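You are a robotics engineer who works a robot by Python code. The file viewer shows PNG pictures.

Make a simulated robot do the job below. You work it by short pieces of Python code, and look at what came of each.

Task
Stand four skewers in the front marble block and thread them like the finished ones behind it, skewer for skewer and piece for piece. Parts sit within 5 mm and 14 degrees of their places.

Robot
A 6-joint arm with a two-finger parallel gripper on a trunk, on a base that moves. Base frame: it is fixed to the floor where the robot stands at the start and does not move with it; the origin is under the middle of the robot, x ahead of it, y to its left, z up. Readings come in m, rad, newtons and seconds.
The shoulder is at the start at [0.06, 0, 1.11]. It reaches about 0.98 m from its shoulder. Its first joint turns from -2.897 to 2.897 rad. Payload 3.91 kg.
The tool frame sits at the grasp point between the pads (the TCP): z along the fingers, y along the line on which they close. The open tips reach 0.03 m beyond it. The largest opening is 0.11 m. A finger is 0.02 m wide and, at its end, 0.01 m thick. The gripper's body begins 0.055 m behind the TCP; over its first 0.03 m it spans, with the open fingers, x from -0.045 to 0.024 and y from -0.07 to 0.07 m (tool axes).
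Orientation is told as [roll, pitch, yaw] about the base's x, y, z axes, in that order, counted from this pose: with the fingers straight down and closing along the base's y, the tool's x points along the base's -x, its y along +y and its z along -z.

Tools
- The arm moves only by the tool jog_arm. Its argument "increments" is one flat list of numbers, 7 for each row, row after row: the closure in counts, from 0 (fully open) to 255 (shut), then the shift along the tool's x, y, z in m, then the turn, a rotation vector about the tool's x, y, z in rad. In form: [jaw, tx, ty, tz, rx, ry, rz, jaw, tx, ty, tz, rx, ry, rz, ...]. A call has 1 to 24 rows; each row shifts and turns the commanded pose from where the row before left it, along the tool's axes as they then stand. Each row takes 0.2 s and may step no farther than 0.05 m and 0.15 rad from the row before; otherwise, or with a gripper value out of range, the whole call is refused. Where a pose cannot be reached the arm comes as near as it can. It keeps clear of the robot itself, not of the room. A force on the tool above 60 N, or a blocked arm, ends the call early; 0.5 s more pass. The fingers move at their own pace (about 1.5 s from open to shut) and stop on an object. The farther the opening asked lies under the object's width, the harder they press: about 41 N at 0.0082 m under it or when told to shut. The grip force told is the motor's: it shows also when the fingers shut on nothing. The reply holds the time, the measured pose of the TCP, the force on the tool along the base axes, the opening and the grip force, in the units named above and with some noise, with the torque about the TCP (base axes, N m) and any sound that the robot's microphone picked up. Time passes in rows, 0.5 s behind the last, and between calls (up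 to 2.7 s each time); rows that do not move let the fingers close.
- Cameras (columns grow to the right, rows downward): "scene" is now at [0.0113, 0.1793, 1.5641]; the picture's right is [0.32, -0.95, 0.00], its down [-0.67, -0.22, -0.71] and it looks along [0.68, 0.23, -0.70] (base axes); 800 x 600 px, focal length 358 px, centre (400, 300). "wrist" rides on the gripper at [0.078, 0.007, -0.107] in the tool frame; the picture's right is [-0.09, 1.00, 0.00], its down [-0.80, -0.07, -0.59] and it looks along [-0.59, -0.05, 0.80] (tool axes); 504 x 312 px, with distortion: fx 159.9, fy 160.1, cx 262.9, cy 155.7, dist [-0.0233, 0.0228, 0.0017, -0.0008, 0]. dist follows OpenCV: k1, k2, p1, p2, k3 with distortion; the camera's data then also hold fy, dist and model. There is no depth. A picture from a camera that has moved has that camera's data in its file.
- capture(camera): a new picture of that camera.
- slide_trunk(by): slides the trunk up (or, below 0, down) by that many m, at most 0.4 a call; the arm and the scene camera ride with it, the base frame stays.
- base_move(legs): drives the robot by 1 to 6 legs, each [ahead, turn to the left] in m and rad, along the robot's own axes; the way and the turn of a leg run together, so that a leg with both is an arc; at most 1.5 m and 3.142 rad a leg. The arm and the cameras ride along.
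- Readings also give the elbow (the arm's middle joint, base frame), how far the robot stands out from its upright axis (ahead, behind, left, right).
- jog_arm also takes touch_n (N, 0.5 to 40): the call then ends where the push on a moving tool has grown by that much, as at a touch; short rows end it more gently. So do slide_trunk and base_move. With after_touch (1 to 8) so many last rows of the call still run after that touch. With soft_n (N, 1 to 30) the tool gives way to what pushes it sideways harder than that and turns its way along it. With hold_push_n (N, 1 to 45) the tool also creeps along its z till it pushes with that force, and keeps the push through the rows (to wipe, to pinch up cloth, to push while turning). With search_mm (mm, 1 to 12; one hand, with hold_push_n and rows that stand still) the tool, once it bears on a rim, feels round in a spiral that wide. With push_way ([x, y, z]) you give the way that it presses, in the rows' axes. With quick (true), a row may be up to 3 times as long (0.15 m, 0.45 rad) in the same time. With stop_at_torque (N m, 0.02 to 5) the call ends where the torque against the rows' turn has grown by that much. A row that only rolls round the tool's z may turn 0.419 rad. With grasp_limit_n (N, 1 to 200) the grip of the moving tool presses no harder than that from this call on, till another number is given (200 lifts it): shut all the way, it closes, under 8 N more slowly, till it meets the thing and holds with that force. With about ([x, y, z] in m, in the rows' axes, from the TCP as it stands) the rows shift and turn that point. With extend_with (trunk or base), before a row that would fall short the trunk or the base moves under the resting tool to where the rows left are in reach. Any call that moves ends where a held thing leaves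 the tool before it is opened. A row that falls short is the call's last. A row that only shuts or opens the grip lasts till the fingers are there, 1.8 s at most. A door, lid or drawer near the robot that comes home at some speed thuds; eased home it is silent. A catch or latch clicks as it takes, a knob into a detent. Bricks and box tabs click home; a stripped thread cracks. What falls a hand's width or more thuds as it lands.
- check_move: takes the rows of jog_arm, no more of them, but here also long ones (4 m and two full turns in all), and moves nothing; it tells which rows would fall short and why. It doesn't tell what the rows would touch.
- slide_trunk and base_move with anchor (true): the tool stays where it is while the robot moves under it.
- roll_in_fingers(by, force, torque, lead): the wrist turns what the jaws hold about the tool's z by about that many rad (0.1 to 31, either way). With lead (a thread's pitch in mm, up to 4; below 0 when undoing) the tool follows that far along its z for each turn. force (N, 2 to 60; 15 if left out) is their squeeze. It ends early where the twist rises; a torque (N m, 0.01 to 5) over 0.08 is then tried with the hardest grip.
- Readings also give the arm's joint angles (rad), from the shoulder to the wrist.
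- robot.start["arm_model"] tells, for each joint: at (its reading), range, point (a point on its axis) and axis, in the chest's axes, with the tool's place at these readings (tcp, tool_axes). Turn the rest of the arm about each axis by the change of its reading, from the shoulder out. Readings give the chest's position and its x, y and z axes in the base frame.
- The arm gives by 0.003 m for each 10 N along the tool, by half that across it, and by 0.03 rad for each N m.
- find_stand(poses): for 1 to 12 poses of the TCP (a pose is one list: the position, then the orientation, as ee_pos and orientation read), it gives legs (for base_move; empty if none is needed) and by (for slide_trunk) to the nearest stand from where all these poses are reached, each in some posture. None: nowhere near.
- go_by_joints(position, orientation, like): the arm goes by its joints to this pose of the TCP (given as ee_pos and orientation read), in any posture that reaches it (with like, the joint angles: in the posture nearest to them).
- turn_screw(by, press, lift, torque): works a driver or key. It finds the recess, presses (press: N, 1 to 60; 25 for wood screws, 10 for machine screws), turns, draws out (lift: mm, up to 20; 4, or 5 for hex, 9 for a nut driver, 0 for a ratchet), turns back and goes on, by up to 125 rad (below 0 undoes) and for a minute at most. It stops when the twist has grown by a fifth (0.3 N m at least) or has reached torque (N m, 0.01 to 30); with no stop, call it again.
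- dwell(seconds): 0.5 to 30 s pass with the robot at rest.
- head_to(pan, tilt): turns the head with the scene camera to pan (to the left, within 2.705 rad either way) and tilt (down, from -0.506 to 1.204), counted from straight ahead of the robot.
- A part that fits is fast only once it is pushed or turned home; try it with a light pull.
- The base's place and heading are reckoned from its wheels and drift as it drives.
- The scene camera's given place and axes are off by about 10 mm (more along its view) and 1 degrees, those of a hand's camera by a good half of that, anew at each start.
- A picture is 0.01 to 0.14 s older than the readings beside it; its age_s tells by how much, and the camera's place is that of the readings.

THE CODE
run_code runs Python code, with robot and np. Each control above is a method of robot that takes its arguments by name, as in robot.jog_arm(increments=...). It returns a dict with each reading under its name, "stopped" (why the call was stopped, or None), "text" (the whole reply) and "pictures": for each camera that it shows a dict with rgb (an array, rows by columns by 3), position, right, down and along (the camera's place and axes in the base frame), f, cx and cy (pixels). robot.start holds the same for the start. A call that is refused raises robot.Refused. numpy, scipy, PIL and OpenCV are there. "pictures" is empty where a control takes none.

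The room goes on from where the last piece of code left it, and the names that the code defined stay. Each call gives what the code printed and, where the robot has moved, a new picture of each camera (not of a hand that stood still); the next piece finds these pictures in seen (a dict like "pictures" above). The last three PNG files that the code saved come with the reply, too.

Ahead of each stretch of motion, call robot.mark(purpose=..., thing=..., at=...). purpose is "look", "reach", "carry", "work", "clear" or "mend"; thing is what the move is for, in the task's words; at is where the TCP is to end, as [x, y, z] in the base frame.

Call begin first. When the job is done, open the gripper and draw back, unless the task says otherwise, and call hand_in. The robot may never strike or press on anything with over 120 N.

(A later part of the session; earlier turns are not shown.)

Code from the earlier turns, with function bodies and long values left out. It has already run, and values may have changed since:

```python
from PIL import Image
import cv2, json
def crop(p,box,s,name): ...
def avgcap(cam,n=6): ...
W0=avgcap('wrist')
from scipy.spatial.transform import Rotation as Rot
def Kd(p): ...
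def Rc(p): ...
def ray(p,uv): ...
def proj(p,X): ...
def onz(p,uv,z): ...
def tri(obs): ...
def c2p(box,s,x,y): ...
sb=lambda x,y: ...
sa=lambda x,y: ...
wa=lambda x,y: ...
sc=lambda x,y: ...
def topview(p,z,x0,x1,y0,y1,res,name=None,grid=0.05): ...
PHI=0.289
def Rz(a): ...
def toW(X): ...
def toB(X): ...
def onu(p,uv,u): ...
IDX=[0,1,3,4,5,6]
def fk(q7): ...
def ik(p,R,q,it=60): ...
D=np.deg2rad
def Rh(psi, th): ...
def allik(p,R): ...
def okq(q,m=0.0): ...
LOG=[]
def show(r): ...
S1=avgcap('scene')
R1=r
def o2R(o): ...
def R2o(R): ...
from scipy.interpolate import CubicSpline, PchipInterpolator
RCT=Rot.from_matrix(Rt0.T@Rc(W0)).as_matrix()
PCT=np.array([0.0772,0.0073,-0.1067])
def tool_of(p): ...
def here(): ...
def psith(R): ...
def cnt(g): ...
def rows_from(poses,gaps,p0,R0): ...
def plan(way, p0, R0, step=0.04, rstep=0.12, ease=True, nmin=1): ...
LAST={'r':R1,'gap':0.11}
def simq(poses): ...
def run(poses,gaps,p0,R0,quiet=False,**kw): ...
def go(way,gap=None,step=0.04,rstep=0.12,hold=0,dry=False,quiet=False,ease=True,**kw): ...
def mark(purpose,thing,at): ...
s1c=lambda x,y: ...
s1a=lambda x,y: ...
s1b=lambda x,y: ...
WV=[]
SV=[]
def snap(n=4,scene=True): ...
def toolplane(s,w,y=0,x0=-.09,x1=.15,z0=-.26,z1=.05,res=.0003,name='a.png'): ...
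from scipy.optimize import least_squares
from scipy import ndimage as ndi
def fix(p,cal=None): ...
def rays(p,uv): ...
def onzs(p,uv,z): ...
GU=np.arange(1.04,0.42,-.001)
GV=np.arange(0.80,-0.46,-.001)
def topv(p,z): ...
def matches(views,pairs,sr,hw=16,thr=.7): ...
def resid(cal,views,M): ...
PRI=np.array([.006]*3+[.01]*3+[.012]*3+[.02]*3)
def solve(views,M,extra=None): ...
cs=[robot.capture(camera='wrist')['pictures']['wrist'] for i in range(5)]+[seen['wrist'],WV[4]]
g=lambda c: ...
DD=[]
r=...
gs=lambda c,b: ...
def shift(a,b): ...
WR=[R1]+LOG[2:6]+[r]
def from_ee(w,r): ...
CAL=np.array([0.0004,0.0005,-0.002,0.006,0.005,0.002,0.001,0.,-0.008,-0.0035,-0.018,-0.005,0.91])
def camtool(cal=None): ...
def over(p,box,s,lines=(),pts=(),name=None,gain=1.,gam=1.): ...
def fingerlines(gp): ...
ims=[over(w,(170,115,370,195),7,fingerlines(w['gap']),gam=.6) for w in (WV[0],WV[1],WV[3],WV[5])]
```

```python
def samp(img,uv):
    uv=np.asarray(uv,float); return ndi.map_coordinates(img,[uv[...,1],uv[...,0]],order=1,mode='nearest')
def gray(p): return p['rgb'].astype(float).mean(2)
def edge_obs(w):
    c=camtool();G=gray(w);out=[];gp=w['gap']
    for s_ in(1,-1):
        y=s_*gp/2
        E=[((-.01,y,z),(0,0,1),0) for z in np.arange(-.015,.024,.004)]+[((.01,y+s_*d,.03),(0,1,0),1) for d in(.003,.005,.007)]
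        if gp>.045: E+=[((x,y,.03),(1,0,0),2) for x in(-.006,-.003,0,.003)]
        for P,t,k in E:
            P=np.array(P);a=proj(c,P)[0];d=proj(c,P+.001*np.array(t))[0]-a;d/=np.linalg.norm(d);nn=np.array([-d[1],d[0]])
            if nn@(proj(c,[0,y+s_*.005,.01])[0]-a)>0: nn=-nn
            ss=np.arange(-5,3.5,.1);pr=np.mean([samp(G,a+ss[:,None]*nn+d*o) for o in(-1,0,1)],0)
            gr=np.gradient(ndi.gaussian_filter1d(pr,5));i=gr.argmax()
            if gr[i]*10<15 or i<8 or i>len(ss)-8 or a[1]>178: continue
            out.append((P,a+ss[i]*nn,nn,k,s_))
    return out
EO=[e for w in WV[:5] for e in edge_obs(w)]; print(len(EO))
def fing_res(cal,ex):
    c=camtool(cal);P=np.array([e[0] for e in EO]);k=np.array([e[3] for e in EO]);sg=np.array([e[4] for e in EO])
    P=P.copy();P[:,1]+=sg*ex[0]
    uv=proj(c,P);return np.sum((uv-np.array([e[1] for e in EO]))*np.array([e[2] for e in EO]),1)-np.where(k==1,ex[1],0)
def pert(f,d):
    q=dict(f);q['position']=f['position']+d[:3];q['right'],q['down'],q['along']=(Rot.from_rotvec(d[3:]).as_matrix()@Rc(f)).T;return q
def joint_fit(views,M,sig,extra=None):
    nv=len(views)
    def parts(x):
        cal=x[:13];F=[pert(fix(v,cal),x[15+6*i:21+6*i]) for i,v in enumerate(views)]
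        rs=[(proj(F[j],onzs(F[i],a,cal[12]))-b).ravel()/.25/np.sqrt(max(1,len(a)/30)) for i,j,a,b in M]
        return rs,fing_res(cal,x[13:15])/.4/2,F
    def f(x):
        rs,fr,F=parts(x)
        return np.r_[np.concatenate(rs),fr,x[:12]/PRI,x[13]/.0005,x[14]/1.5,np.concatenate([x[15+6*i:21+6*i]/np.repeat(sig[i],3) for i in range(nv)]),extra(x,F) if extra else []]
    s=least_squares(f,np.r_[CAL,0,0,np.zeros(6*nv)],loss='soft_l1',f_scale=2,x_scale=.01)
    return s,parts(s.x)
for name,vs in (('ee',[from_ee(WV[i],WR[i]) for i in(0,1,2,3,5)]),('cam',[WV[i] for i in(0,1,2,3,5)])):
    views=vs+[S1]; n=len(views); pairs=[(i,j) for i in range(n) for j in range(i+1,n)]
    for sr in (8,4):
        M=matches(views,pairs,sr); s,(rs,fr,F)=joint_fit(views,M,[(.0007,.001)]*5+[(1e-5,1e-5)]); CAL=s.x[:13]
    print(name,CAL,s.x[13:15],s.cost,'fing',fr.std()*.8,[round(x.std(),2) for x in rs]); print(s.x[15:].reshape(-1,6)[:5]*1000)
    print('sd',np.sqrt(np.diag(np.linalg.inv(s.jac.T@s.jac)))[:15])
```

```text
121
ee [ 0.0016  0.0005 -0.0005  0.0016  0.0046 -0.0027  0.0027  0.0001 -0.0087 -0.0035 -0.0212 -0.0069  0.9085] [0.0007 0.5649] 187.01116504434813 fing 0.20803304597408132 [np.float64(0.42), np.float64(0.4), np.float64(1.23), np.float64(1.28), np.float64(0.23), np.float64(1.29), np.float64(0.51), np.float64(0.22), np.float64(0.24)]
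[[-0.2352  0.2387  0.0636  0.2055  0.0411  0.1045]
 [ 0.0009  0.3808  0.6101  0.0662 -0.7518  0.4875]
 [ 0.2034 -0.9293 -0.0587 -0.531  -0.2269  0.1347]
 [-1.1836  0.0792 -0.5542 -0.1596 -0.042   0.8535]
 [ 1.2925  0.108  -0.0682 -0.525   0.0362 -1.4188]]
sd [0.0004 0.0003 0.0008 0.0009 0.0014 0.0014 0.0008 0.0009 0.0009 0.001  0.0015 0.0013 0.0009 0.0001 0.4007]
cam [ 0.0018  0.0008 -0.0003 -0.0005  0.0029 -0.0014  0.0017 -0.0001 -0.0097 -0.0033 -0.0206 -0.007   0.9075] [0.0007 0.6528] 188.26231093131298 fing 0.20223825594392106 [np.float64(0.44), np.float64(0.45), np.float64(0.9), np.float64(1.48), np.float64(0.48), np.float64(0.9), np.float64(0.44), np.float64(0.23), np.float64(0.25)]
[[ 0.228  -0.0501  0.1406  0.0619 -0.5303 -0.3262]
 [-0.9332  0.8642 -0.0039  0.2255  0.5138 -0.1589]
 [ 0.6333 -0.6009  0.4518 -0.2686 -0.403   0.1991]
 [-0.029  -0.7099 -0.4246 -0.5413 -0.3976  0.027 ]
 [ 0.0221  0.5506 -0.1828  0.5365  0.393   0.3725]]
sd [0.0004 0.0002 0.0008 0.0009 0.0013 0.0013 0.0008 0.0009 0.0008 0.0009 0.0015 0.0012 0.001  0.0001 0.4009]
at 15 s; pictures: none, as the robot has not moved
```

```python
FC=F  # corrected views 0,1,2,3,5,S1
PERT=s.x[15:].reshape(-1,6).copy()
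w3=lambda x,y:c2p((0,0),3,x,y)
ends={1:[[(572,494),(550,481),(68,528)],[(401,331),(343,189),(538,85)]],2:[[(612,478),(616,474),(203,598)],[(455,313),(451,174),(665,135)]],3:[[None,None,(360,648)],[(499,281),(563,157),(822,165)]],4:[[None,None,(503,724)],[(552,251),(672,143),(945,238)]]}
def ridge(f,A,B,ts,hw=4,sign=1):
    G=gray(f);out=[]
    for t in ts:
        a=proj(f,A+(B-A)*t)[0];d=proj(f,A+(B-A)*(t+.01))[0]-a;d/=np.linalg.norm(d);nn=np.array([-d[1],d[0]])
        ss=np.arange(-hw,hw+.01,.1);pr=sign*np.mean([samp(G,a+ss[:,None]*nn+d*o) for o in(-1,0,1)],0)
        i=ndi.gaussian_filter1d(pr,4).argmax()
        if i<10 or i>len(ss)-11: continue
        l=pr[:i].min();r_=pr[i:].min()
        if pr[i]-max(l,r_)<20: continue
        il=np.where(pr[:i]<(pr[i]+l)/2)[0][-1]; ir=i+np.where(pr[i:]<(pr[i]+r_)/2)[0][0]
        out.append(a+nn*(ss[il]+ss[ir])/2)
    return np.array(out)
def linedist(f,uv,A,B):
    v=rays(f,uv);n_=np.cross(A-f['position'],B-f['position']);n_/=np.linalg.norm(n_)
    return v@n_*f['f']
SK={}
for k,(b,t) in ends.items():
    pts=[]
    for e in (b,t):
        ob=[(f,cv(*q)) for f,cv,q in zip((FC[3],FC[4],FC[5]),(w3,lambda x,y:w3(x,y)+[-.55,.53][::1]*np.array([0,0]),s1c),e) if q]
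        if len(ob)>1: X,er=tri(ob); print(k,X,er)
        else: X=onz(ob[0][0],ob[0][1],.928)
        pts.append(X)
    SK[k]=pts
L5=[];L3=[];LS=[]
for k in SK:
    A,B=[np.r_[x[:2],.928] for x in SK[k]]
    for it in range(2):
        ob=[(f,ridge(f,A,B,np.arange(.3 if k>2 else .05,.8,.03),hw)) for f,hw in((FC[3],4),(FC[4],5),(FC[5],3))]
        def ab(x): return np.array([A[0],x[0],x[2]]),np.array([B[0],x[1],x[2]])
        s_=least_squares(lambda x:np.concatenate([linedist(f,u,*ab(x)) for f,u in ob]),[A[1],B[1],A[2]],loss='soft_l1',f_scale=.3)
        A,B=ab(s_.x)
    SK[k]=[A,B]; print(k,A,B,np.rad2deg(np.arctan2(*(B-A)[1::-1])),np.linalg.norm(B-A),[len(u) for f,u in ob],s_.fun.std())
over(FC[4],(90,30,300,180),6,[proj(FC[4],SK[k]) for k in SK],name='a.png');
print('mw',tri([(FC[3],w3(85,288)),(FC[5],(262,256))]))
```

```text
1 [0.4334 0.5896 0.9262] [array([0.3, 0.1]), array([-0.1, -0.3]), array([-0.1, -0.2])]
1 [0.5658 0.5756 0.9252] [array([-0.6,  0.1]), array([0.3, 0.3]), array([0.2, 0.3])]
2 [0.4291 0.5565 0.9242] [array([0.5, 0.3]), array([-0.5, -0.4]), array([ 0.2, -0.1])]
2 [0.5607 0.5414 0.9259] [array([-1.9, -1.4]), array([1.6, 3.4]), array([0.2, 0.4])]
3 [0.5595 0.5035 0.9315] [array([-1. , -1.2]), array([1. , 2.2]), array([-0.1,  0.1])]
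4 [0.5554 0.4742 0.9248] [array([-0.1, -1. ]), array([-0.3,  1.8]), array([ 0. , -0.1])]
1 [0.4334 0.5913 0.9245] [0.5658 0.5777 0.9245] -5.863076485468152 0.13309293114255666 [23, 25, 25] 0.09940833777745225
2 [0.4291 0.5566 0.9248] [0.5607 0.5435 0.9248] -5.694326786773393 0.13220060720906515 [25, 25, 25] 0.10007143888331912
3 [0.4266 0.5223 0.925 ] [0.5595 0.5087 0.925 ] -5.81330418704384 0.1336739723428991 [17, 17, 17] 0.0665961516730022
4 [0.4208 0.4883 0.9253] [0.5554 0.4746 0.9253] -5.814609072405827 0.1353612061569977 [17, 16, 17] 0.08321976976942559
mw (array([0.6438, 0.6708, 0.9285]), [array([0.1, 0. ]), array([-0., -0.])])
at 15 s; pictures: a.png
```

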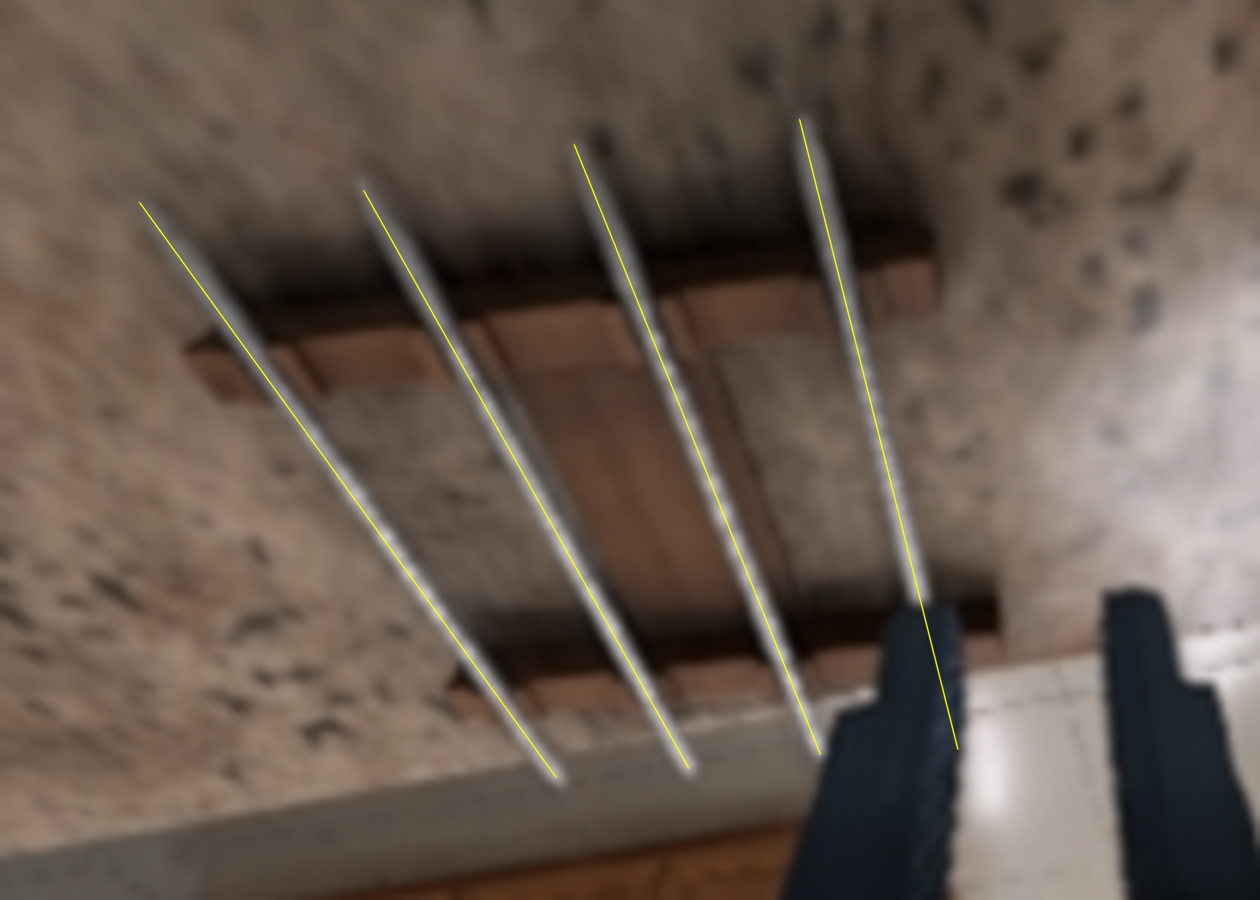

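```python
def blob(f,uv,r=4,ch=None,sign=-1):
    G=f['rgb'].astype(float); G=G[...,2] if ch is None else ch(G)
    uv=np.array(uv,float)
    for it in range(4):
        x0,y0=np.round(uv).astype(int); Y,X=np.mgrid[y0-r-2:y0+r+3,x0-r-2:x0+r+3]; d=np.hypot(X-uv[0],Y-uv[1]); g_=G[Y,X]
        bg=np.median(g_[(d>r)&(d<r+2)]); w=np.clip(sign*(g_-bg),0,None)*(d<=r); w=np.clip(w-.2*w.max(),0,None)
        uv=np.array([(w*X).sum(),(w*Y).sum()])/w.sum()
    return uv
HOLE={}
for k,a,b,c in ((1,(595,429),(196,474),None),(2,(518,381),(407,519),None),(3,(430,325),(628,566),(299.3,150.2)),(4,(322,258),(860,614),(276.2,151.8))):
    ob=[(FC[1],blob(FC[1],w3(*a),4 if k<4 else 6)),(FC[5],blob(FC[5],s1b(*b),5))]+([(FC[0],blob(FC[0],c,3))] if c else [])
    HOLE[k],er=tri(ob); print('hole',k,HOLE[k],er)
gch=lambda G:G[...,2]
for k,a,b in ((1,(642,275),(348,795)),(2,(594,180),(553,920)),(3,(723,246),(254,908)),(4,(682,143),(466,1046))):
    print('floret',k,tri([(FC[1],w3(*a)),(FC[5],s1b(*b))]))
for a,b in (((531,143),(694,948)),((712,60),(524,1208)),((782,270),(95,918)),((634,325),(286,707))): print('holder',tri([(FC[1],w3(*a)),(FC[5],s1b(*b))]))
for a,b in (((797,353),(1280,588)),((869,277),(1270,852))): print('ref',tri([(FC[1],w3(*a)),(FC[5],s1a(*b))]))
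print('ref3 hole',tri([(FC[2],w3(718,129)),(FC[5],s1a(884,277))]))
def onuW(f,uv,u):
    v=ray(f,uv); return f['position']+v*(u-f['position'][0])/v[0]
uc=tri([(FC[2],w3(718,129)),(FC[5],s1a(884,277))])[0][0]
for n_,q in (('tip1',(260,82)),('top1',(257,132)),('tip2',(572,145)),('tip3',(900,222)),('tip4',(1240,312)),('tom1',(236,410)),('tom4',(1153,521))): print(n_,onuW(FC[5],s1a(*q),uc))
print('handle',tri([(FC[2],w3(617,462)),(FC[5],(397.5,286))]))
```

```text
hole 1 [ 0.7411 -0.0506  0.9369] [array([0., 0.]), array([0., 0.])]
hole 2 [ 0.7418 -0.1129  0.9369] [array([-0., -0.]), array([-0., -0.])]
hole 3 [ 0.7415 -0.1748  0.9376] [array([0.1, 0. ]), array([0.1, 0.1]), array([0. , 0.1])]
hole 4 [ 0.742  -0.2369  0.9376] [array([ 0.1, -0.1]), array([0., 0.]), array([0. , 0.1])]
floret 1 (array([ 0.6157, -0.0863,  0.9383]), [array([0.1, 0.3]), array([0.2, 0.2])])
floret 2 (array([ 0.5898, -0.1353,  0.9371]), [array([0.2, 0.4]), array([0.4, 0.3])])
floret 3 (array([ 0.5667, -0.0594,  0.938 ]), [array([-0., -0.]), array([-0., -0.])])
floret 4 (array([ 0.5406, -0.1088,  0.9367]), [array([0. , 0.1]), array([0.1, 0.1])])
holder (array([ 0.5995, -0.1726,  0.9301]), [array([-0.2, -0.3]), array([-0.3, -0.1])])
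holder (array([ 0.501 , -0.1193,  0.931 ]), [array([-0.1, -0.4]), array([-0.4, -0.2])])
holder (array([ 0.554 , -0.0216,  0.9315]), [array([0. , 0.2]), array([0.2, 0.2])])
holder (array([ 0.6486, -0.0729,  0.9348]), [array([-0. , -0.1]), array([-0.1, -0.1])])
ref (array([0.5866, 0.0223, 0.9382]), [array([0., 0.]), array([0., 0.])])
ref (array([0.5178, 0.0209, 0.9378]), [array([0. , 0.1]), array([0.1, 0.1])])
ref3 hole (array([0.5516, 0.1208, 1.0346]), [array([ 0. , -0.2]), array([-0.1, -0. ])])
tip1 [0.5516 0.2452 1.0472]
top1 [0.5516 0.2451 1.0336]
tip2 [0.5516 0.1829 1.0497]
tip3 [0.5516 0.1207 1.0495]
tip4 [0.5516 0.0591 1.0468]
tom1 [0.5516 0.2453 0.9484]
tom4 [0.5516 0.0586 0.9866]
handle (array([0.6105, 0.327 , 0.9693]), [array([ 0.1, -0.1]), array([-0.1, -0.2])])
at 15 s; pictures: none, as the robot has not moved
```

```python
def sk_grasp(k,alpha,L=.076,zt=.024):
    A,B=SK[k];d=(B-A)/np.linalg.norm(B-A);psi=np.rad2deg(np.arctan2(d[1],d[0]));R=Rh(psi,-alpha)
    return A+d*L-R[:,2]*zt,psi
pg,psi=sk_grasp(4,10); pg=pg-PERT[4,:3]; print(pg,psi)
mark('reach','first skewer',pg)
go([(pg+[0,0,.022],psi,-10),(pg,psi,-10)],gap=.022,step=.015,hold=2,quiet=True); w=snap()
f=fix(w)
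over(f,(170,20,350,190),6,[proj(f,SK[4])]+fingerlines(w['gap']),name='a.png',gam=.7)
crop(SV[-1],(230,230,370,360),7,'b.png')
```

```text
[0.5005 0.4797 0.9491] -5.814609072405826
  at [0.5009 0.4791 0.9507] [-5.8336 -9.9387 -0.048 ] err mm [ 0.4 -0.6  1.6] n 8
at 17 s; pictures: scene, wrist, a.png, b.png
```

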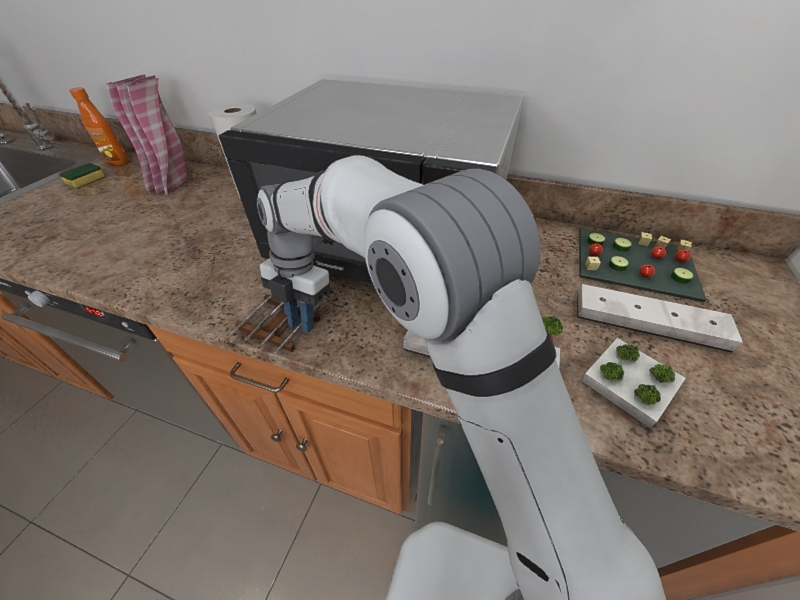

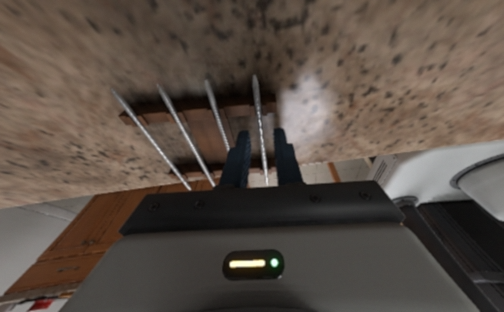

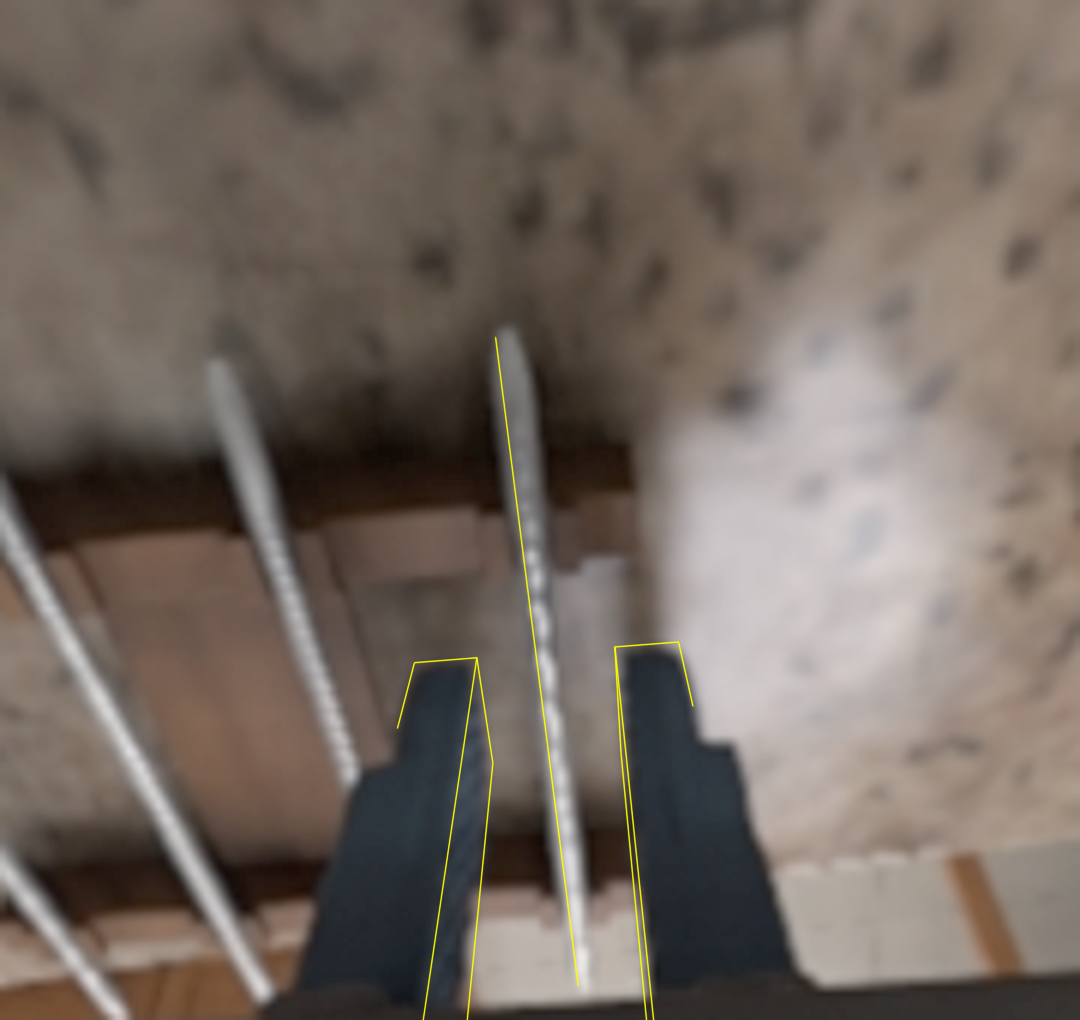

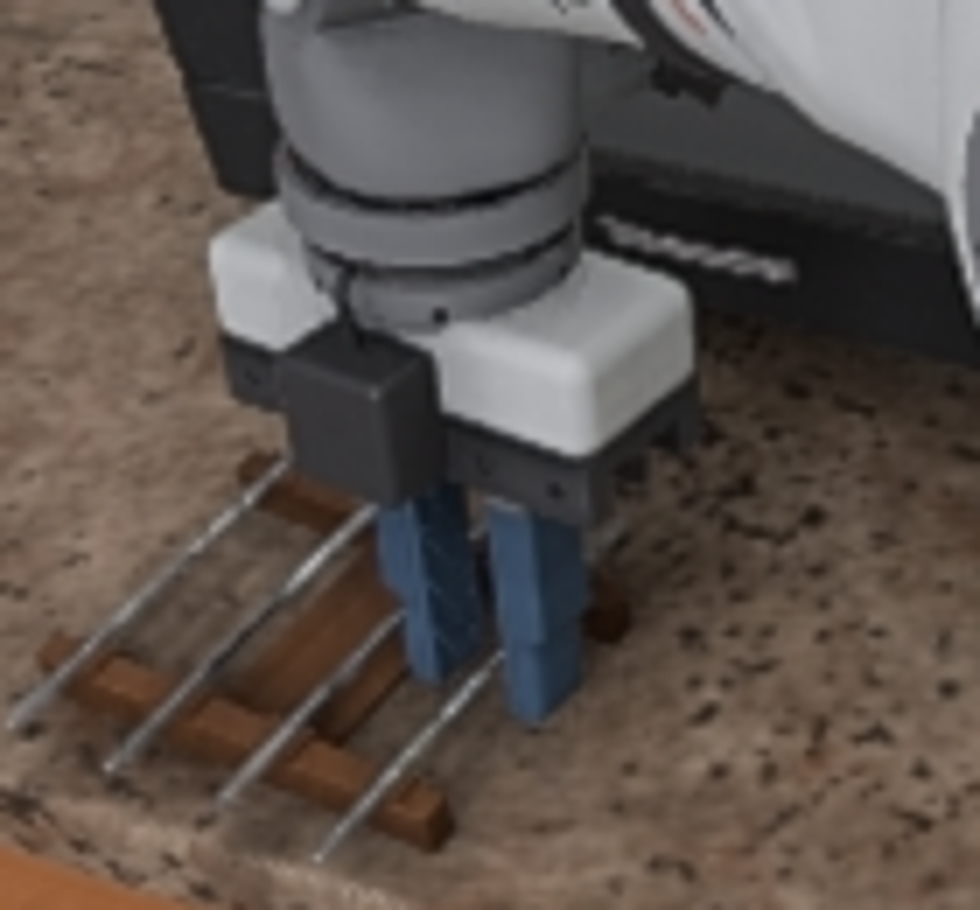

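```python
import warnings; warnings.filterwarnings('ignore')
REFV=[(f,topv(f,CAL[12])) for f in FC]
def match_ref(f,sr=4,hw=14,thr=.7,refs=None):
    b,mb=topv(f,CAL[12]);A=[];B=[]
    for fr,(a,ma) in (refs or REFV):
        mm=ndi.minimum_filter(ma&mb,2*hw+1)
        for r_ in range(hw+sr,len(GU)-hw-sr,12):
            for c_ in np.where(mm[r_,hw+sr:len(GV)-hw-sr:12])[0]*12+hw+sr:
                res=cv2.matchTemplate(b[r_-hw-sr:r_+hw+sr+1,c_-hw-sr:c_+hw+sr+1],a[r_-hw:r_+hw+1,c_-hw:c_+hw+1],cv2.TM_CCOEFF_NORMED)
                y,x=np.unravel_index(res.argmax(),res.shape)
                if res[y,x]<thr or min(x,y)==0 or max(x,y)==2*sr: continue
                dy=.5*(res[y-1,x]-res[y+1,x])/(res[y-1,x]-2*res[y,x]+res[y+1,x]); dx=.5*(res[y,x-1]-res[y,x+1])/(res[y,x-1]-2*res[y,x]+res[y,x+1])
                A.append([GU[r_],GV[c_],CAL[12]]);B.append([GU[r_]-.001*(y+dy-sr),GV[c_]-.001*(x+dx-sr),CAL[12]])
    return np.array(A),(proj(f,B) if B else None)
def tool_true(f):
    c=camtool();R=Rc(f)@Rc(c).T; return f['position']-R@c['position'],R
def locate(w,extra=None,verbose=True):
    f0=fix(w);f=f0;d=np.zeros(6)
    for sr in(6,3):
        A,uv=match_ref(f,sr)
        if len(A)<10: print('few matches');return f0
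        s=least_squares(lambda d:np.r_[(proj(pert(f0,d),A)-uv).ravel()/.3/np.sqrt(max(1,len(A)/40)),d/np.repeat([.0015,.003],3),extra(pert(f0,d)) if extra else []],d,loss='soft_l1',f_scale=.7,x_scale=.001)
        d=s.x;f=pert(f0,d)
    t0,R0=tool_true(f0);t,R=tool_true(f)
    f['off']=t-t0
    if verbose: print('  locate n',len(A),'res',np.round(np.median(np.abs(proj(f,A)-uv)),2),'tool off mm',np.round((t-t0)*1000,2),'rot mrad',np.round(d[3:]*1000,1))
    return f
f=locate(w); t,R=tool_true(f); print(t,psith(R))
over(f,(90,50,350,200),5,[proj(f,SK[k]) for k in SK],name='a.png',gam=.7)
print([R.T@(x-t) for x in SK[4]])
print(LAST['r']['ee_pos'],toW(LAST['r']['ee_pos']))
```

```text
locate n 501 res 0.08 tool off mm [-0.51  1.19 -1.57] rot mrad [-0.9 -0.5  0.4]
[0.5004 0.4803 0.9492] [-5.8097 -9.9074  0.0031]
[array([-0.0748,  0.    ,  0.0373]), array([0.0586, 0.    , 0.014 ])]
[0.3402, 0.6002, 0.9505] [0.4971 0.4784 0.9505]
at 17 s; pictures: a.png
```

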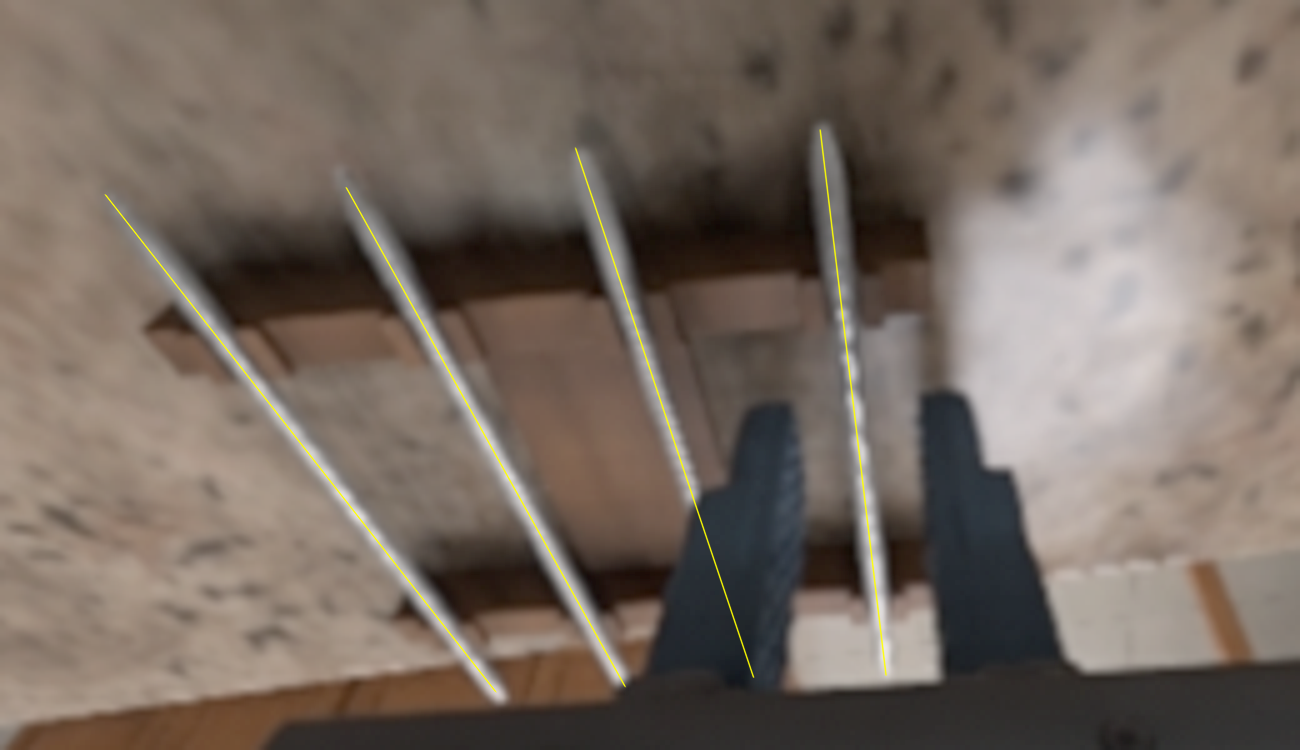

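```python
tg=[([.55,-.02,1.15],228,0),([.515,.19,1.135],285,0),([.485,.385,1.06],335,-6),([.49,.455,1.0],353,-10)]
rep=[tool_of(WV[i]) for i in range(4)]
for i in range(4):
    p0,R0=toW(rep[i][0]),Rz(-PHI)@rep[i][1]; t0,Q0_=tool_true(FC[i]); t1,Q1=tool_true(FC[i+1])
    pr=t0+Q0_@R0.T@(np.array(tg[i][0])-p0); print('pred-true',(pr-t1)*1000, Rot.from_matrix(Q0_@R0.T@Rh(*tg[i][1:])@Q1.T).as_rotvec()*1000)
REFV.append((f,topv(f,CAL[12])))
CMD=[t,R]
def run(poses,gaps,quiet=False,**kw):
    rows=rows_from(poses,gaps,*CMD)
    for i in range(0,len(rows),168):
        r=robot.jog_arm(increments=rows[i:i+168],**kw); LOG.append({k:v for k,v in r.items() if k!='pictures'}); LAST['r']=r
        if r['stopped']: break
    LAST['gap']=gaps[-1]
    p,R=here()
    if r['stopped']: CMD[:]=[p,R]; show(r)
    else:
        CMD[:]=poses[-1]
        if not quiet: show(r)
    print('  t',r['clock'],'cmd',CMD[0],np.round(psith(CMD[1]),1),'read-cmd mm',np.round((p-CMD[0])*1000,1),'F',toW(r['wrist_force']).round(1),'gap',r['finger_gap'],r['grasp_force'])
    ex=[l for l in r['text'].split('\n') if not any(l.startswith(k) for k in('clock','ee_pos','orientation','wrist_force','moment','finger_gap','grasp_force','joint angles','elbow','trunk travel','robot x','stands out','chest','head pan','joints allow'))]
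    if ex and quiet and not r['stopped']: print('  ',ex)
    return r
def go(way,gap=None,step=0.04,rstep=0.12,hold=0,dry=False,quiet=True,ease=True,**kw):
    poses=plan(way,*CMD,step,rstep,ease); poses+= [poses[-1]]*hold
    g=LAST['gap'] if gap is None else gap
    Q=simq(poses)
    if dry or not Q[:,7].all() or Q[:,6].max()>0.5:
        print(np.round(Q,1)); print(robot.check_move(increments=rows_from(poses,[g]*len(poses),*CMD)[:168])['text'])
        if not dry: raise RuntimeError('out of reach')
        return
    return run(poses,[g]*len(poses),quiet,**kw)
def grip(g,**kw): return run([tuple(CMD)],[g],True,**kw)
def sync(f):
    t,R=tool_true(f); print('  sync mm',np.round((t-CMD[0])*1000,2),'mrad',np.round(Rot.from_matrix(R@CMD[1].T).as_rotvec()*1000,1)); CMD[:]=[t,R]
INH=[R.T@(x-t) for x in SK[4]]
grip(0.0); w=snap()
f=locate(w); print(tool_true(f)[0])
over(f,(170,50,350,200),6,[proj(camtool(),INH)],name='a.png',gam=.7);
```

```text
pred-true [0.1684 0.4188 0.4606] [ 3.345  -2.2358  4.0544]
pred-true [ 0.176  -0.0406  0.5958] [ 4.5171  6.4016 -8.5583]
pred-true [-2.8517 -2.7589 -0.6605] [-4.8897 -0.2947 -1.0662]
pred-true [-0.5577 -0.828   0.3372] [-0.6888 -1.4605  5.9355]
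  t 17.9 cmd [0.5004 0.4803 0.9492] [-5.8 -9.9  0. ] read-cmd mm [ 0.6 -1.1  1.4] F [ 0.  -0.2 -0.3] gap 0.0021 40.8
   ['mean force: [0.49, -0.14, -0.03]']
  locate n 689 res 0.05 tool off mm [-0.52  1.16 -1.57] rot mrad [-0.9 -0.2  0.3]
[0.5005 0.4803 0.949 ]
at 18 s; pictures: scene, wrist, a.png
```

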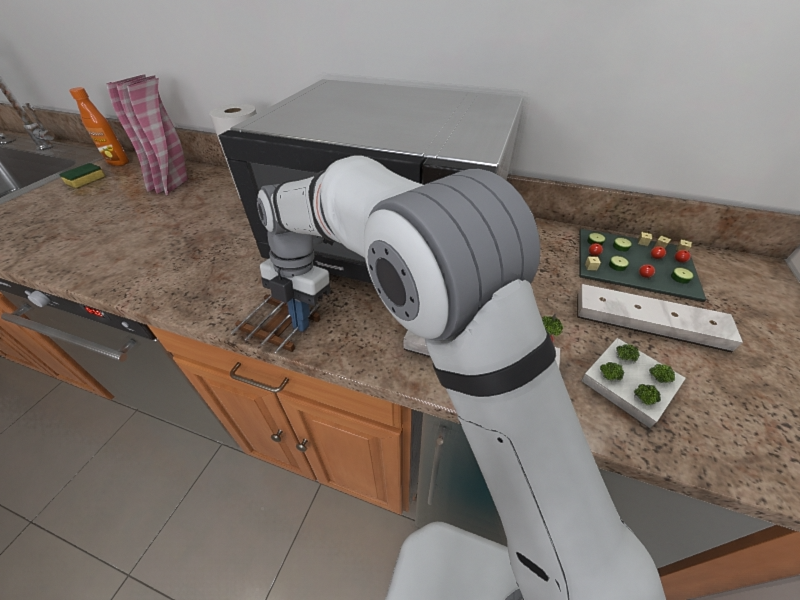

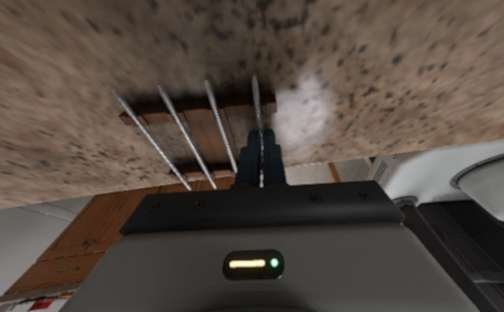

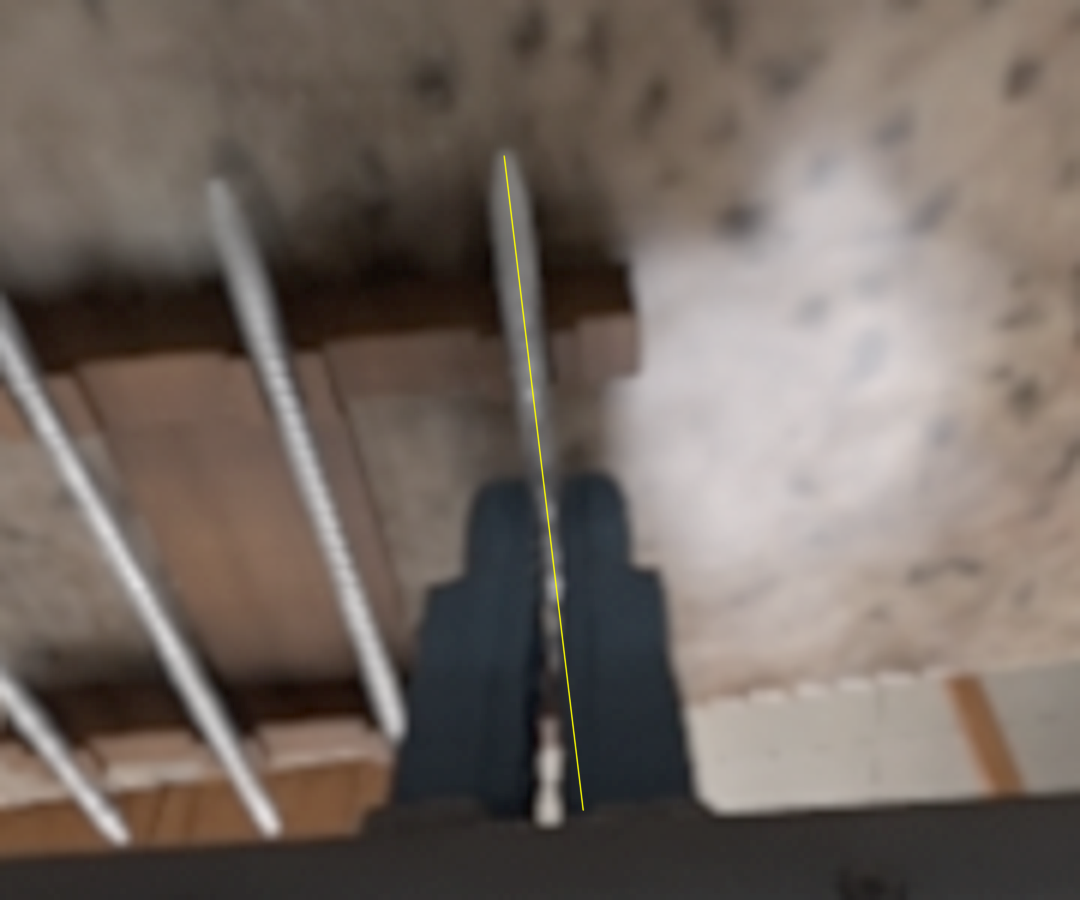

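```python
def chest():
    r=LAST['r'];C=Rot.from_matrix(np.array(r['chest axes']).T).as_matrix();return Rz(-PHI)@C,toW(r['chest position'])
def fkW(q):
    C,c=chest();t,R,pts,_=fk(q);return C@t+c,C@R,pts@C.T+c
def ikW(p,R,q):
    C,c=chest();q,e=ik(C.T@(np.array(p)-c),C.T@R,q,150);assert e<1e-4,e;return q
def q7(d): return D(np.array([d[0],d[1],0,d[2],d[3],d[4],d[5]],float))
def jplan(qs,step=.046,rstep=.14,jstep=.2):
    qs=np.array(qs);s=np.r_[0,np.cumsum([max(np.abs(b-a).max()/jstep,np.linalg.norm(fkW(a)[0]-fkW(b)[0])/step) for a,b in zip(qs,qs[1:])])]
    f=PchipInterpolator(s,qs);ss=np.linspace(0,s[-1],200);Q=f(ss);Pz=[fkW(q) for q in Q]
    c=np.r_[0,np.cumsum([max(np.linalg.norm(a[0]-b[0])/step,Rot.from_matrix(a[1].T@b[1]).magnitude()/rstep,np.abs(qa-qb).max()/jstep) for a,b,qa,qb in zip(Pz,Pz[1:],Q,Q[1:])])]
    n=int(np.ceil(c[-1]+1));w=np.ones(n);w[0]=w[-1]=.5
    Q=f(np.interp(np.cumsum(w)/w.sum()*c[-1],c,ss));return Q,[fkW(q)[:2] for q in Q]
# obstacles (u0,u1,v0,v1,ztop)
OBS={'mw':(.644,1.05,.18,.675,1.205),'mwhandle':(.60,.65,.315,.34,1.17),'mwknob':(.615,.65,.2,.25,1.07),'ref':(.532,.571,.04,.265,1.05),'refblk':(.517,.587,.02,.28,.938),'florets':(.50,.65,-.175,-.02,.949),'blk':(.705,.778,-.272,-.015,.937),'counter':(.41,1.1,-.5,1,.908),'wall':(-1,2,-.9,-.45,3),'back':(1.045,2,-1,1,3),'rack':(.42,.57,.46,.61,.928)}
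def handpts(gap=.02):
    P=[]
    for s_ in(1,-1):
        for x in(-.01,.01):
            for z in np.arange(.03,-.056,-.01): P+=[[x,s_*gap/2,z],[x,s_*(gap/2+(.01 if z>.008 else .02)),z]]
    for y in np.arange(-.068,.069,.0068):
        for x in np.arange(-.022,.025,.0077):
            for z in(-.055,-.075,-.095): P.append([x,y,z])
    for y in(-.02,0,.02):
        for z in(-.06,-.08,-.105): P.append([-.045,y,z])
    for y in(-.01,.025):
        for x,z in((.07,-.115),(.09,-.1),(.105,-.12),(.085,-.137)): P.append([x,y,z])
    for z in np.arange(-.11,-.25,-.02):
        for a in np.arange(0,6.28,.52): P.append([.042*np.cos(a),.042*np.sin(a),z])
    return np.array(P)
def clear(poses,extra=None,gap=.02,skip=()):
    H=handpts(gap)
    if extra is not None: H=np.r_[H,extra]
    out={}
    for i,(p,R) in enumerate(poses):
        X=H@R.T+p
        for k,(a,b,c,d,z) in OBS.items():
            if k in skip: continue
            dd=np.stack([np.maximum(a-X[:,0],X[:,0]-b),np.maximum(c-X[:,1],X[:,1]-d),X[:,2]-z],1)
            m=(np.linalg.norm(np.clip(dd,0,None),axis=1)+np.minimum(dd.max(1),0)).min()
            if k not in out or m<out[k][0]: out[k]=(m,i)
    return {k:(round(m*1000),i) for k,(m,i) in out.items() if m<.05}
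def ins_pose(k,psi,dz=0,du=0):
    B,T=INH;ax=(T-B)/np.linalg.norm(T-B);th=np.rad2deg(np.arctan2(ax[0],-ax[2]));R=Rh(psi,th)
    return HOLE[k]+[du,0,dz]-R@B,psi,th
qn=np.array(LAST['r']['joint angles'])
qa=ikW(CMD[0],CMD[1],qn)
qb=ikW(CMD[0]+[0,0,.035],CMD[1],qa)
qc=ikW([.465,.36,1.12],Rh(-4,0),qb)
pv=ins_pose(4,0,.035,-.05); qe=ikW(pv[0],Rh(*pv[1:]),q7([36,20,130,-41,-64,-161]))
qd=(qc+qe)/2; qd[1]=D(-2);qd[3]=D(120)
print(np.rad2deg([qa,qb,qc,qd,qe]).round())
Q,poses=jplan([qa,qb,qc,qd,qe])
for q,(p,R) in zip(Q,poses): print(np.rad2deg(q[IDX]).round(),p,R[:,2].round(2),p+R@INH[0])
print(clear(poses,np.linspace(*INH,8)))
print(robot.check_move(increments=rows_from(poses,[0]*len(poses),*CMD)[:168])['text'])
```

```text
[[ -56.   35.    0.   81.    9.   69. -122.]
 [ -56.   33.    0.   78.    9.   74. -121.]
 [ -55.    9.    0.   92.    0.   79. -121.]
 [  -8.   -2.    0.  120.  -24.   13. -137.]
 [  38.    8.    0.  136.  -49.  -53. -153.]]
[ -56.   34.   79.    9.   72. -121.] [0.501  0.4816 0.9716] [-0.17  0.02 -0.98] [0.4214 0.4898 0.9479]
[ -56.   30.   79.    8.   75. -121.] [0.4958 0.4682 1.0136] [-0.15  0.02 -0.99] [0.4165 0.4759 0.9884]
[ -56.   24.   81.    7.   77. -121.] [0.4882 0.4455 1.0515] [-0.12  0.03 -0.99] [0.4098 0.4527 1.0235]
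[ -55.   19.   84.    5.   78. -121.] [0.4793 0.4174 1.0854] [-0.08  0.03 -1.  ] [0.4021 0.4242 1.0541]
[ -55.   13.   89.    2.   79. -121.] [0.4695 0.3834 1.1127] [-0.03  0.02 -1.  ] [0.3939 0.3895 1.0778]
[ -54.    8.   94.   -2.   78. -121.] [0.4694 0.3413 1.1175] [ 0.03 -0.02 -1.  ] [0.3959 0.3461 1.078 ]
[ -50.    5.   99.   -5.   73. -122.] [0.4987 0.3082 1.1111] [ 0.11 -0.01 -0.99] [0.429  0.3156 1.0657]
[ -45.    3.  102.   -8.   66. -124.] [0.5333 0.28   1.106 ] [ 0.2   0.02 -0.98] [0.4681 0.2909 1.055 ]
[ -40.    2.  105.  -10.   59. -126.] [0.5679 0.2517 1.1024] [ 0.29  0.05 -0.96] [0.508  0.266  1.0461]
[ -35.    1.  108.  -12.   52. -127.] [0.6011 0.2215 1.1004] [ 0.38  0.06 -0.92] [0.5471 0.2388 1.0391]
[ -30.   -0.  110.  -15.   45. -129.] [0.632  0.1889 1.0997] [ 0.47  0.07 -0.88] [0.5845 0.2084 1.0338]
[ -25.   -1.  113.  -17.   37. -131.] [0.6597 0.1536 1.0999] [ 0.55  0.07 -0.83] [0.6193 0.1745 1.0299]
[ -20.   -2.  115.  -19.   29. -133.] [0.6836 0.1156 1.1007] [ 0.63  0.06 -0.77] [0.6506 0.1369 1.027 ]
[ -14.   -2.  117.  -22.   21. -135.] [0.7031 0.0752 1.1013] [ 0.71  0.05 -0.71] [0.6776 0.0957 1.0244]
[  -8.   -2.  120.  -24.   13. -137.] [0.7172 0.0326 1.1003] [ 0.77  0.03 -0.64] [0.6991 0.0512 1.0209]
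[  -2.   -2.  123.  -28.    4. -139.] [ 0.7264 -0.0112  1.097 ] [ 0.82  0.   -0.57] [0.7153 0.0044 1.0156]
[   4.   -1.  125.  -31.   -5. -141.] [ 0.7308 -0.0555  1.0915] [ 0.87 -0.01 -0.5 ] [ 0.7264 -0.0434  1.009 ]
[  11.    0.  128.  -35.  -15. -144.] [ 0.7295 -0.0998  1.0843] [ 0.9  -0.02 -0.43] [ 0.7314 -0.0912  1.0012]
[  18.    2.  130.  -39.  -25. -146.] [ 0.7213 -0.143   1.0755] [ 0.93 -0.02 -0.36] [ 0.7294 -0.1378  0.9925]
[  26.    4.  132.  -43.  -36. -149.] [ 0.7056 -0.1839  1.0659] [ 0.96 -0.02 -0.29] [ 0.7198 -0.1814  0.9836]
[  34.    6.  135.  -47.  -47. -152.] [ 0.6823 -0.2205  1.0567] [ 0.98 -0.01 -0.21] [ 0.7029 -0.22    0.9757]
[  38.    8.  136.  -49.  -53. -153.] [ 0.6681 -0.2368  1.0526] [ 0.99 -0.   -0.17] [ 0.692  -0.2369  0.9726]
{'mw': (-16, 11), 'mwhandle': (15, 8), 'mwknob': (0, 10), 'ref': (-11, 9), 'blk': (38, 21), 'counter': (32, 0), 'rack': (12, 0)}
would fall short: row 17 (row 17: joint 6 at its end (1 is at the shoulder); short by 0.022 m and 0.035 rad; another posture of the arm reaches the last pose; with extend_with the robot looks for a place from which the rows are in reach)
at 18 s; pictures: scene, wrist
```

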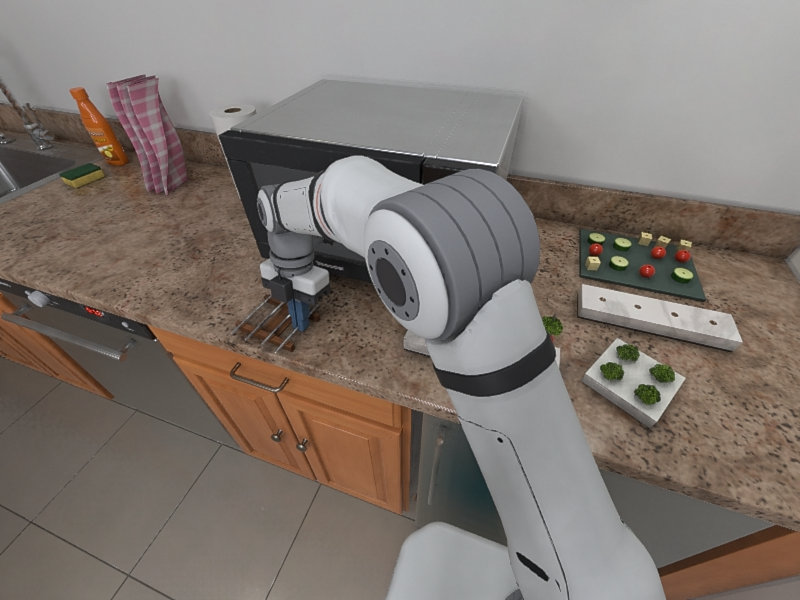

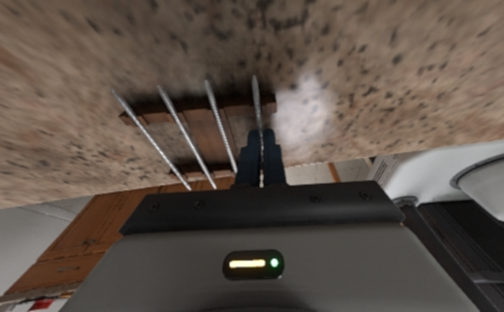

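```python
def carry_path(qa,k,psi,j5c=-40,verbose=False,j1c=6,inh=None):
    p,R,_=fkW(qa)
    qb=ikW(p+[0,0,.035],R,qa)
    qc=ikW([.465,.36,1.125],Rh(-4,0),qb)
    qc2=ikW([.53,.13,1.15],Rh(0,16),qc)
    pv=ins_pose(k,psi,.035,-.05); qe=ikW(pv[0],Rh(*pv[1:]),q7([36,20,130,-41,-64,-161]))
    qd=q7([j1c,-9,126,j5c,0,-178-j5c])
    qs=[qa,qb,qc,qc2,qd,qe]
    Q,poses=jplan(qs)
    if verbose:
        print(np.rad2deg(qs).round())
        for q,(p,R) in zip(Q,poses): print(np.rad2deg(q[IDX]).round(),p,R[:,2].round(2),p+R@INH[0])
    return Q,poses
for j5c in(-20,-35,-50,-65,-80):
    Q,poses=carry_path(qa,4,0,j5c,j5c==-50)
    print(j5c,len(poses),clear(poses,np.linspace(*INH,8)),np.rad2deg(Q[:,5][np.abs(Q[:,5])<.25]).round(1))
    print(robot.check_move(increments=rows_from(poses,[0]*len(poses),*CMD)[:168])['text'])
```

```text
-20 23 {'mw': (18, 0), 'mwhandle': (47, 3), 'ref': (7, 13), 'blk': (38, 22), 'counter': (32, 0), 'rack': (12, 0)} [  8.9  -2.3 -13.5]
every row is in reach
-35 23 {'mw': (18, 0), 'mwhandle': (47, 3), 'ref': (11, 13), 'blk': (38, 22), 'counter': (33, 0), 'rack': (13, 0)} [  9.3  -2.  -13.4]
every row is in reach
[[ -56.   35.    0.   81.    9.   69. -122.]
 [ -56.   33.    0.   78.    9.   74. -121.]
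 [ -55.    9.    0.   91.    0.   80. -121.]
 [ -29.  -13.    0.  112.   -9.   67. -148.]
 [   6.   -9.    0.  126.  -50.    0. -128.]
 [  38.    8.    0.  136.  -49.  -53. -153.]]
[ -56.   34.   79.    9.   72. -121.] [0.5011 0.4817 0.9715] [-0.17  0.02 -0.98] [0.4214 0.4898 0.9477]
[ -56.   30.   79.    8.   76. -121.] [0.4956 0.4672 1.0128] [-0.16  0.01 -0.99] [0.4163 0.4747 0.9877]
[ -56.   25.   81.    6.   78. -121.] [0.4883 0.4425 1.0493] [-0.12  0.01 -0.99] [0.4099 0.449  1.0213]
[ -55.   19.   85.    4.   79. -121.] [0.4801 0.4132 1.082 ] [-0.08  0.   -1.  ] [0.4029 0.419  1.0507]
[ -55.   13.   88.    1.   80. -121.] [0.4707 0.3803 1.1108] [-0.03  0.   -1.  ] [0.3951 0.3856 1.0757]
[ -54.    7.   93.   -1.   80. -121.] [0.4633 0.3433 1.1343] [ 0.02  0.   -1.  ] [0.3895 0.3483 1.0955]
[ -51.    1.   97.   -2.   78. -126.] [0.4697 0.3024 1.1508] [ 0.07  0.02 -1.  ] [0.3978 0.3057 1.1084]
[ -47.   -4.  101.   -4.   76. -133.] [0.4813 0.2604 1.1609] [ 0.12  0.04 -0.99] [0.4115 0.2618 1.1149]
[ -42.   -8.  105.   -5.   74. -139.] [0.4945 0.218  1.1652] [ 0.17  0.05 -0.98] [0.4274 0.2175 1.1155]
[ -36.  -11.  108.   -6.   71. -145.] [0.5092 0.1758 1.1631] [ 0.23  0.04 -0.97] [0.4449 0.1745 1.1098]
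[ -30.  -13.  111.   -8.   68. -148.] [0.5267 0.1361 1.1527] [ 0.27  0.01 -0.96] [0.4648 0.1356 1.0966]
[ -25.  -13.  114.  -12.   63. -147.] [0.5504 0.1008 1.1394] [ 0.33 -0.04 -0.94] [0.492  0.1028 1.0797]
[ -21.  -12.  116.  -17.   56. -145.] [0.579  0.0669 1.1339] [ 0.42 -0.1  -0.9 ] [0.5275 0.0701 1.0683]
[ -17.  -12.  118.  -24.   48. -142.] [0.6077 0.035  1.1341] [ 0.52 -0.15 -0.84] [0.5649 0.0379 1.0625]
[ -13.  -12.  119.  -31.   40. -138.] [0.635  0.0058 1.1381] [ 0.62 -0.19 -0.76] [0.602  0.0071 1.0614]
[  -8.  -11.  121.  -38.   30. -135.] [ 0.6603 -0.0209  1.1439] [ 0.72 -0.2  -0.66] [ 0.6378 -0.0214  1.0634]
[  -3.  -10.  123.  -44.   19. -131.] [ 0.6807 -0.0437  1.1481] [ 0.8  -0.17 -0.57] [ 0.6681 -0.0451  1.0655]
[   2.  -10.  125.  -49.    7. -129.] [ 0.6933 -0.0634  1.1476] [ 0.86 -0.12 -0.5 ] [ 0.6886 -0.0634  1.0642]
[   8.   -9.  127.  -50.   -4. -128.] [ 0.6987 -0.0869  1.1414] [ 0.9  -0.07 -0.43] [ 0.7002 -0.0827  1.058 ]
[  15.   -6.  129.  -50.  -15. -130.] [ 0.7008 -0.1151  1.1273] [ 0.92 -0.03 -0.38] [ 0.7072 -0.1084  1.0443]
[  21.   -3.  131.  -50.  -26. -135.] [ 0.6991 -0.1471  1.1069] [ 0.94 -0.   -0.33] [ 0.7098 -0.14    1.0244]
[  28.    1.  133.  -50.  -37. -141.] [ 0.6916 -0.1824  1.0838] [ 0.96  0.02 -0.27] [ 0.7069 -0.177   1.0018]
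[  35.    5.  135.  -49.  -48. -149.] [ 0.6775 -0.2188  1.062 ] [ 0.98  0.01 -0.21] [ 0.6983 -0.2166  0.9812]
[  38.    8.  136.  -49.  -53. -153.] [ 0.6681 -0.2368  1.0526] [ 0.99 -0.   -0.17] [ 0.692  -0.2369  0.9726]
-50 24 {'mw': (18, 0), 'mwhandle': (47, 3), 'ref': (13, 13), 'blk': (38, 23), 'counter': (32, 0), 'rack': (12, 0)} [ 7.4 -3.7]
every row is in reach
-65 25 {'mw': (18, 0), 'mwhandle': (47, 3), 'ref': (17, 13), 'blk': (38, 24), 'counter': (32, 0), 'rack': (12, 0)} [ 4.5 -6.5]
every row is in reach
-80 26 {'mw': (18, 0), 'mwhandle': (47, 3), 'ref': (21, 13), 'florets': (48, 23), 'blk': (37, 24), 'counter': (33, 0), 'rack': (13, 0)} [ 7.5 -3.9]
would fall short: row 20 (row 20: the arm can't take that pose from this posture; short by 0.011 m and 0.052 rad; another posture of the arm reaches the last pose; with extend_with the robot looks for a place from which the rows are in reach)
at 18 s; pictures: scene, wrist
```

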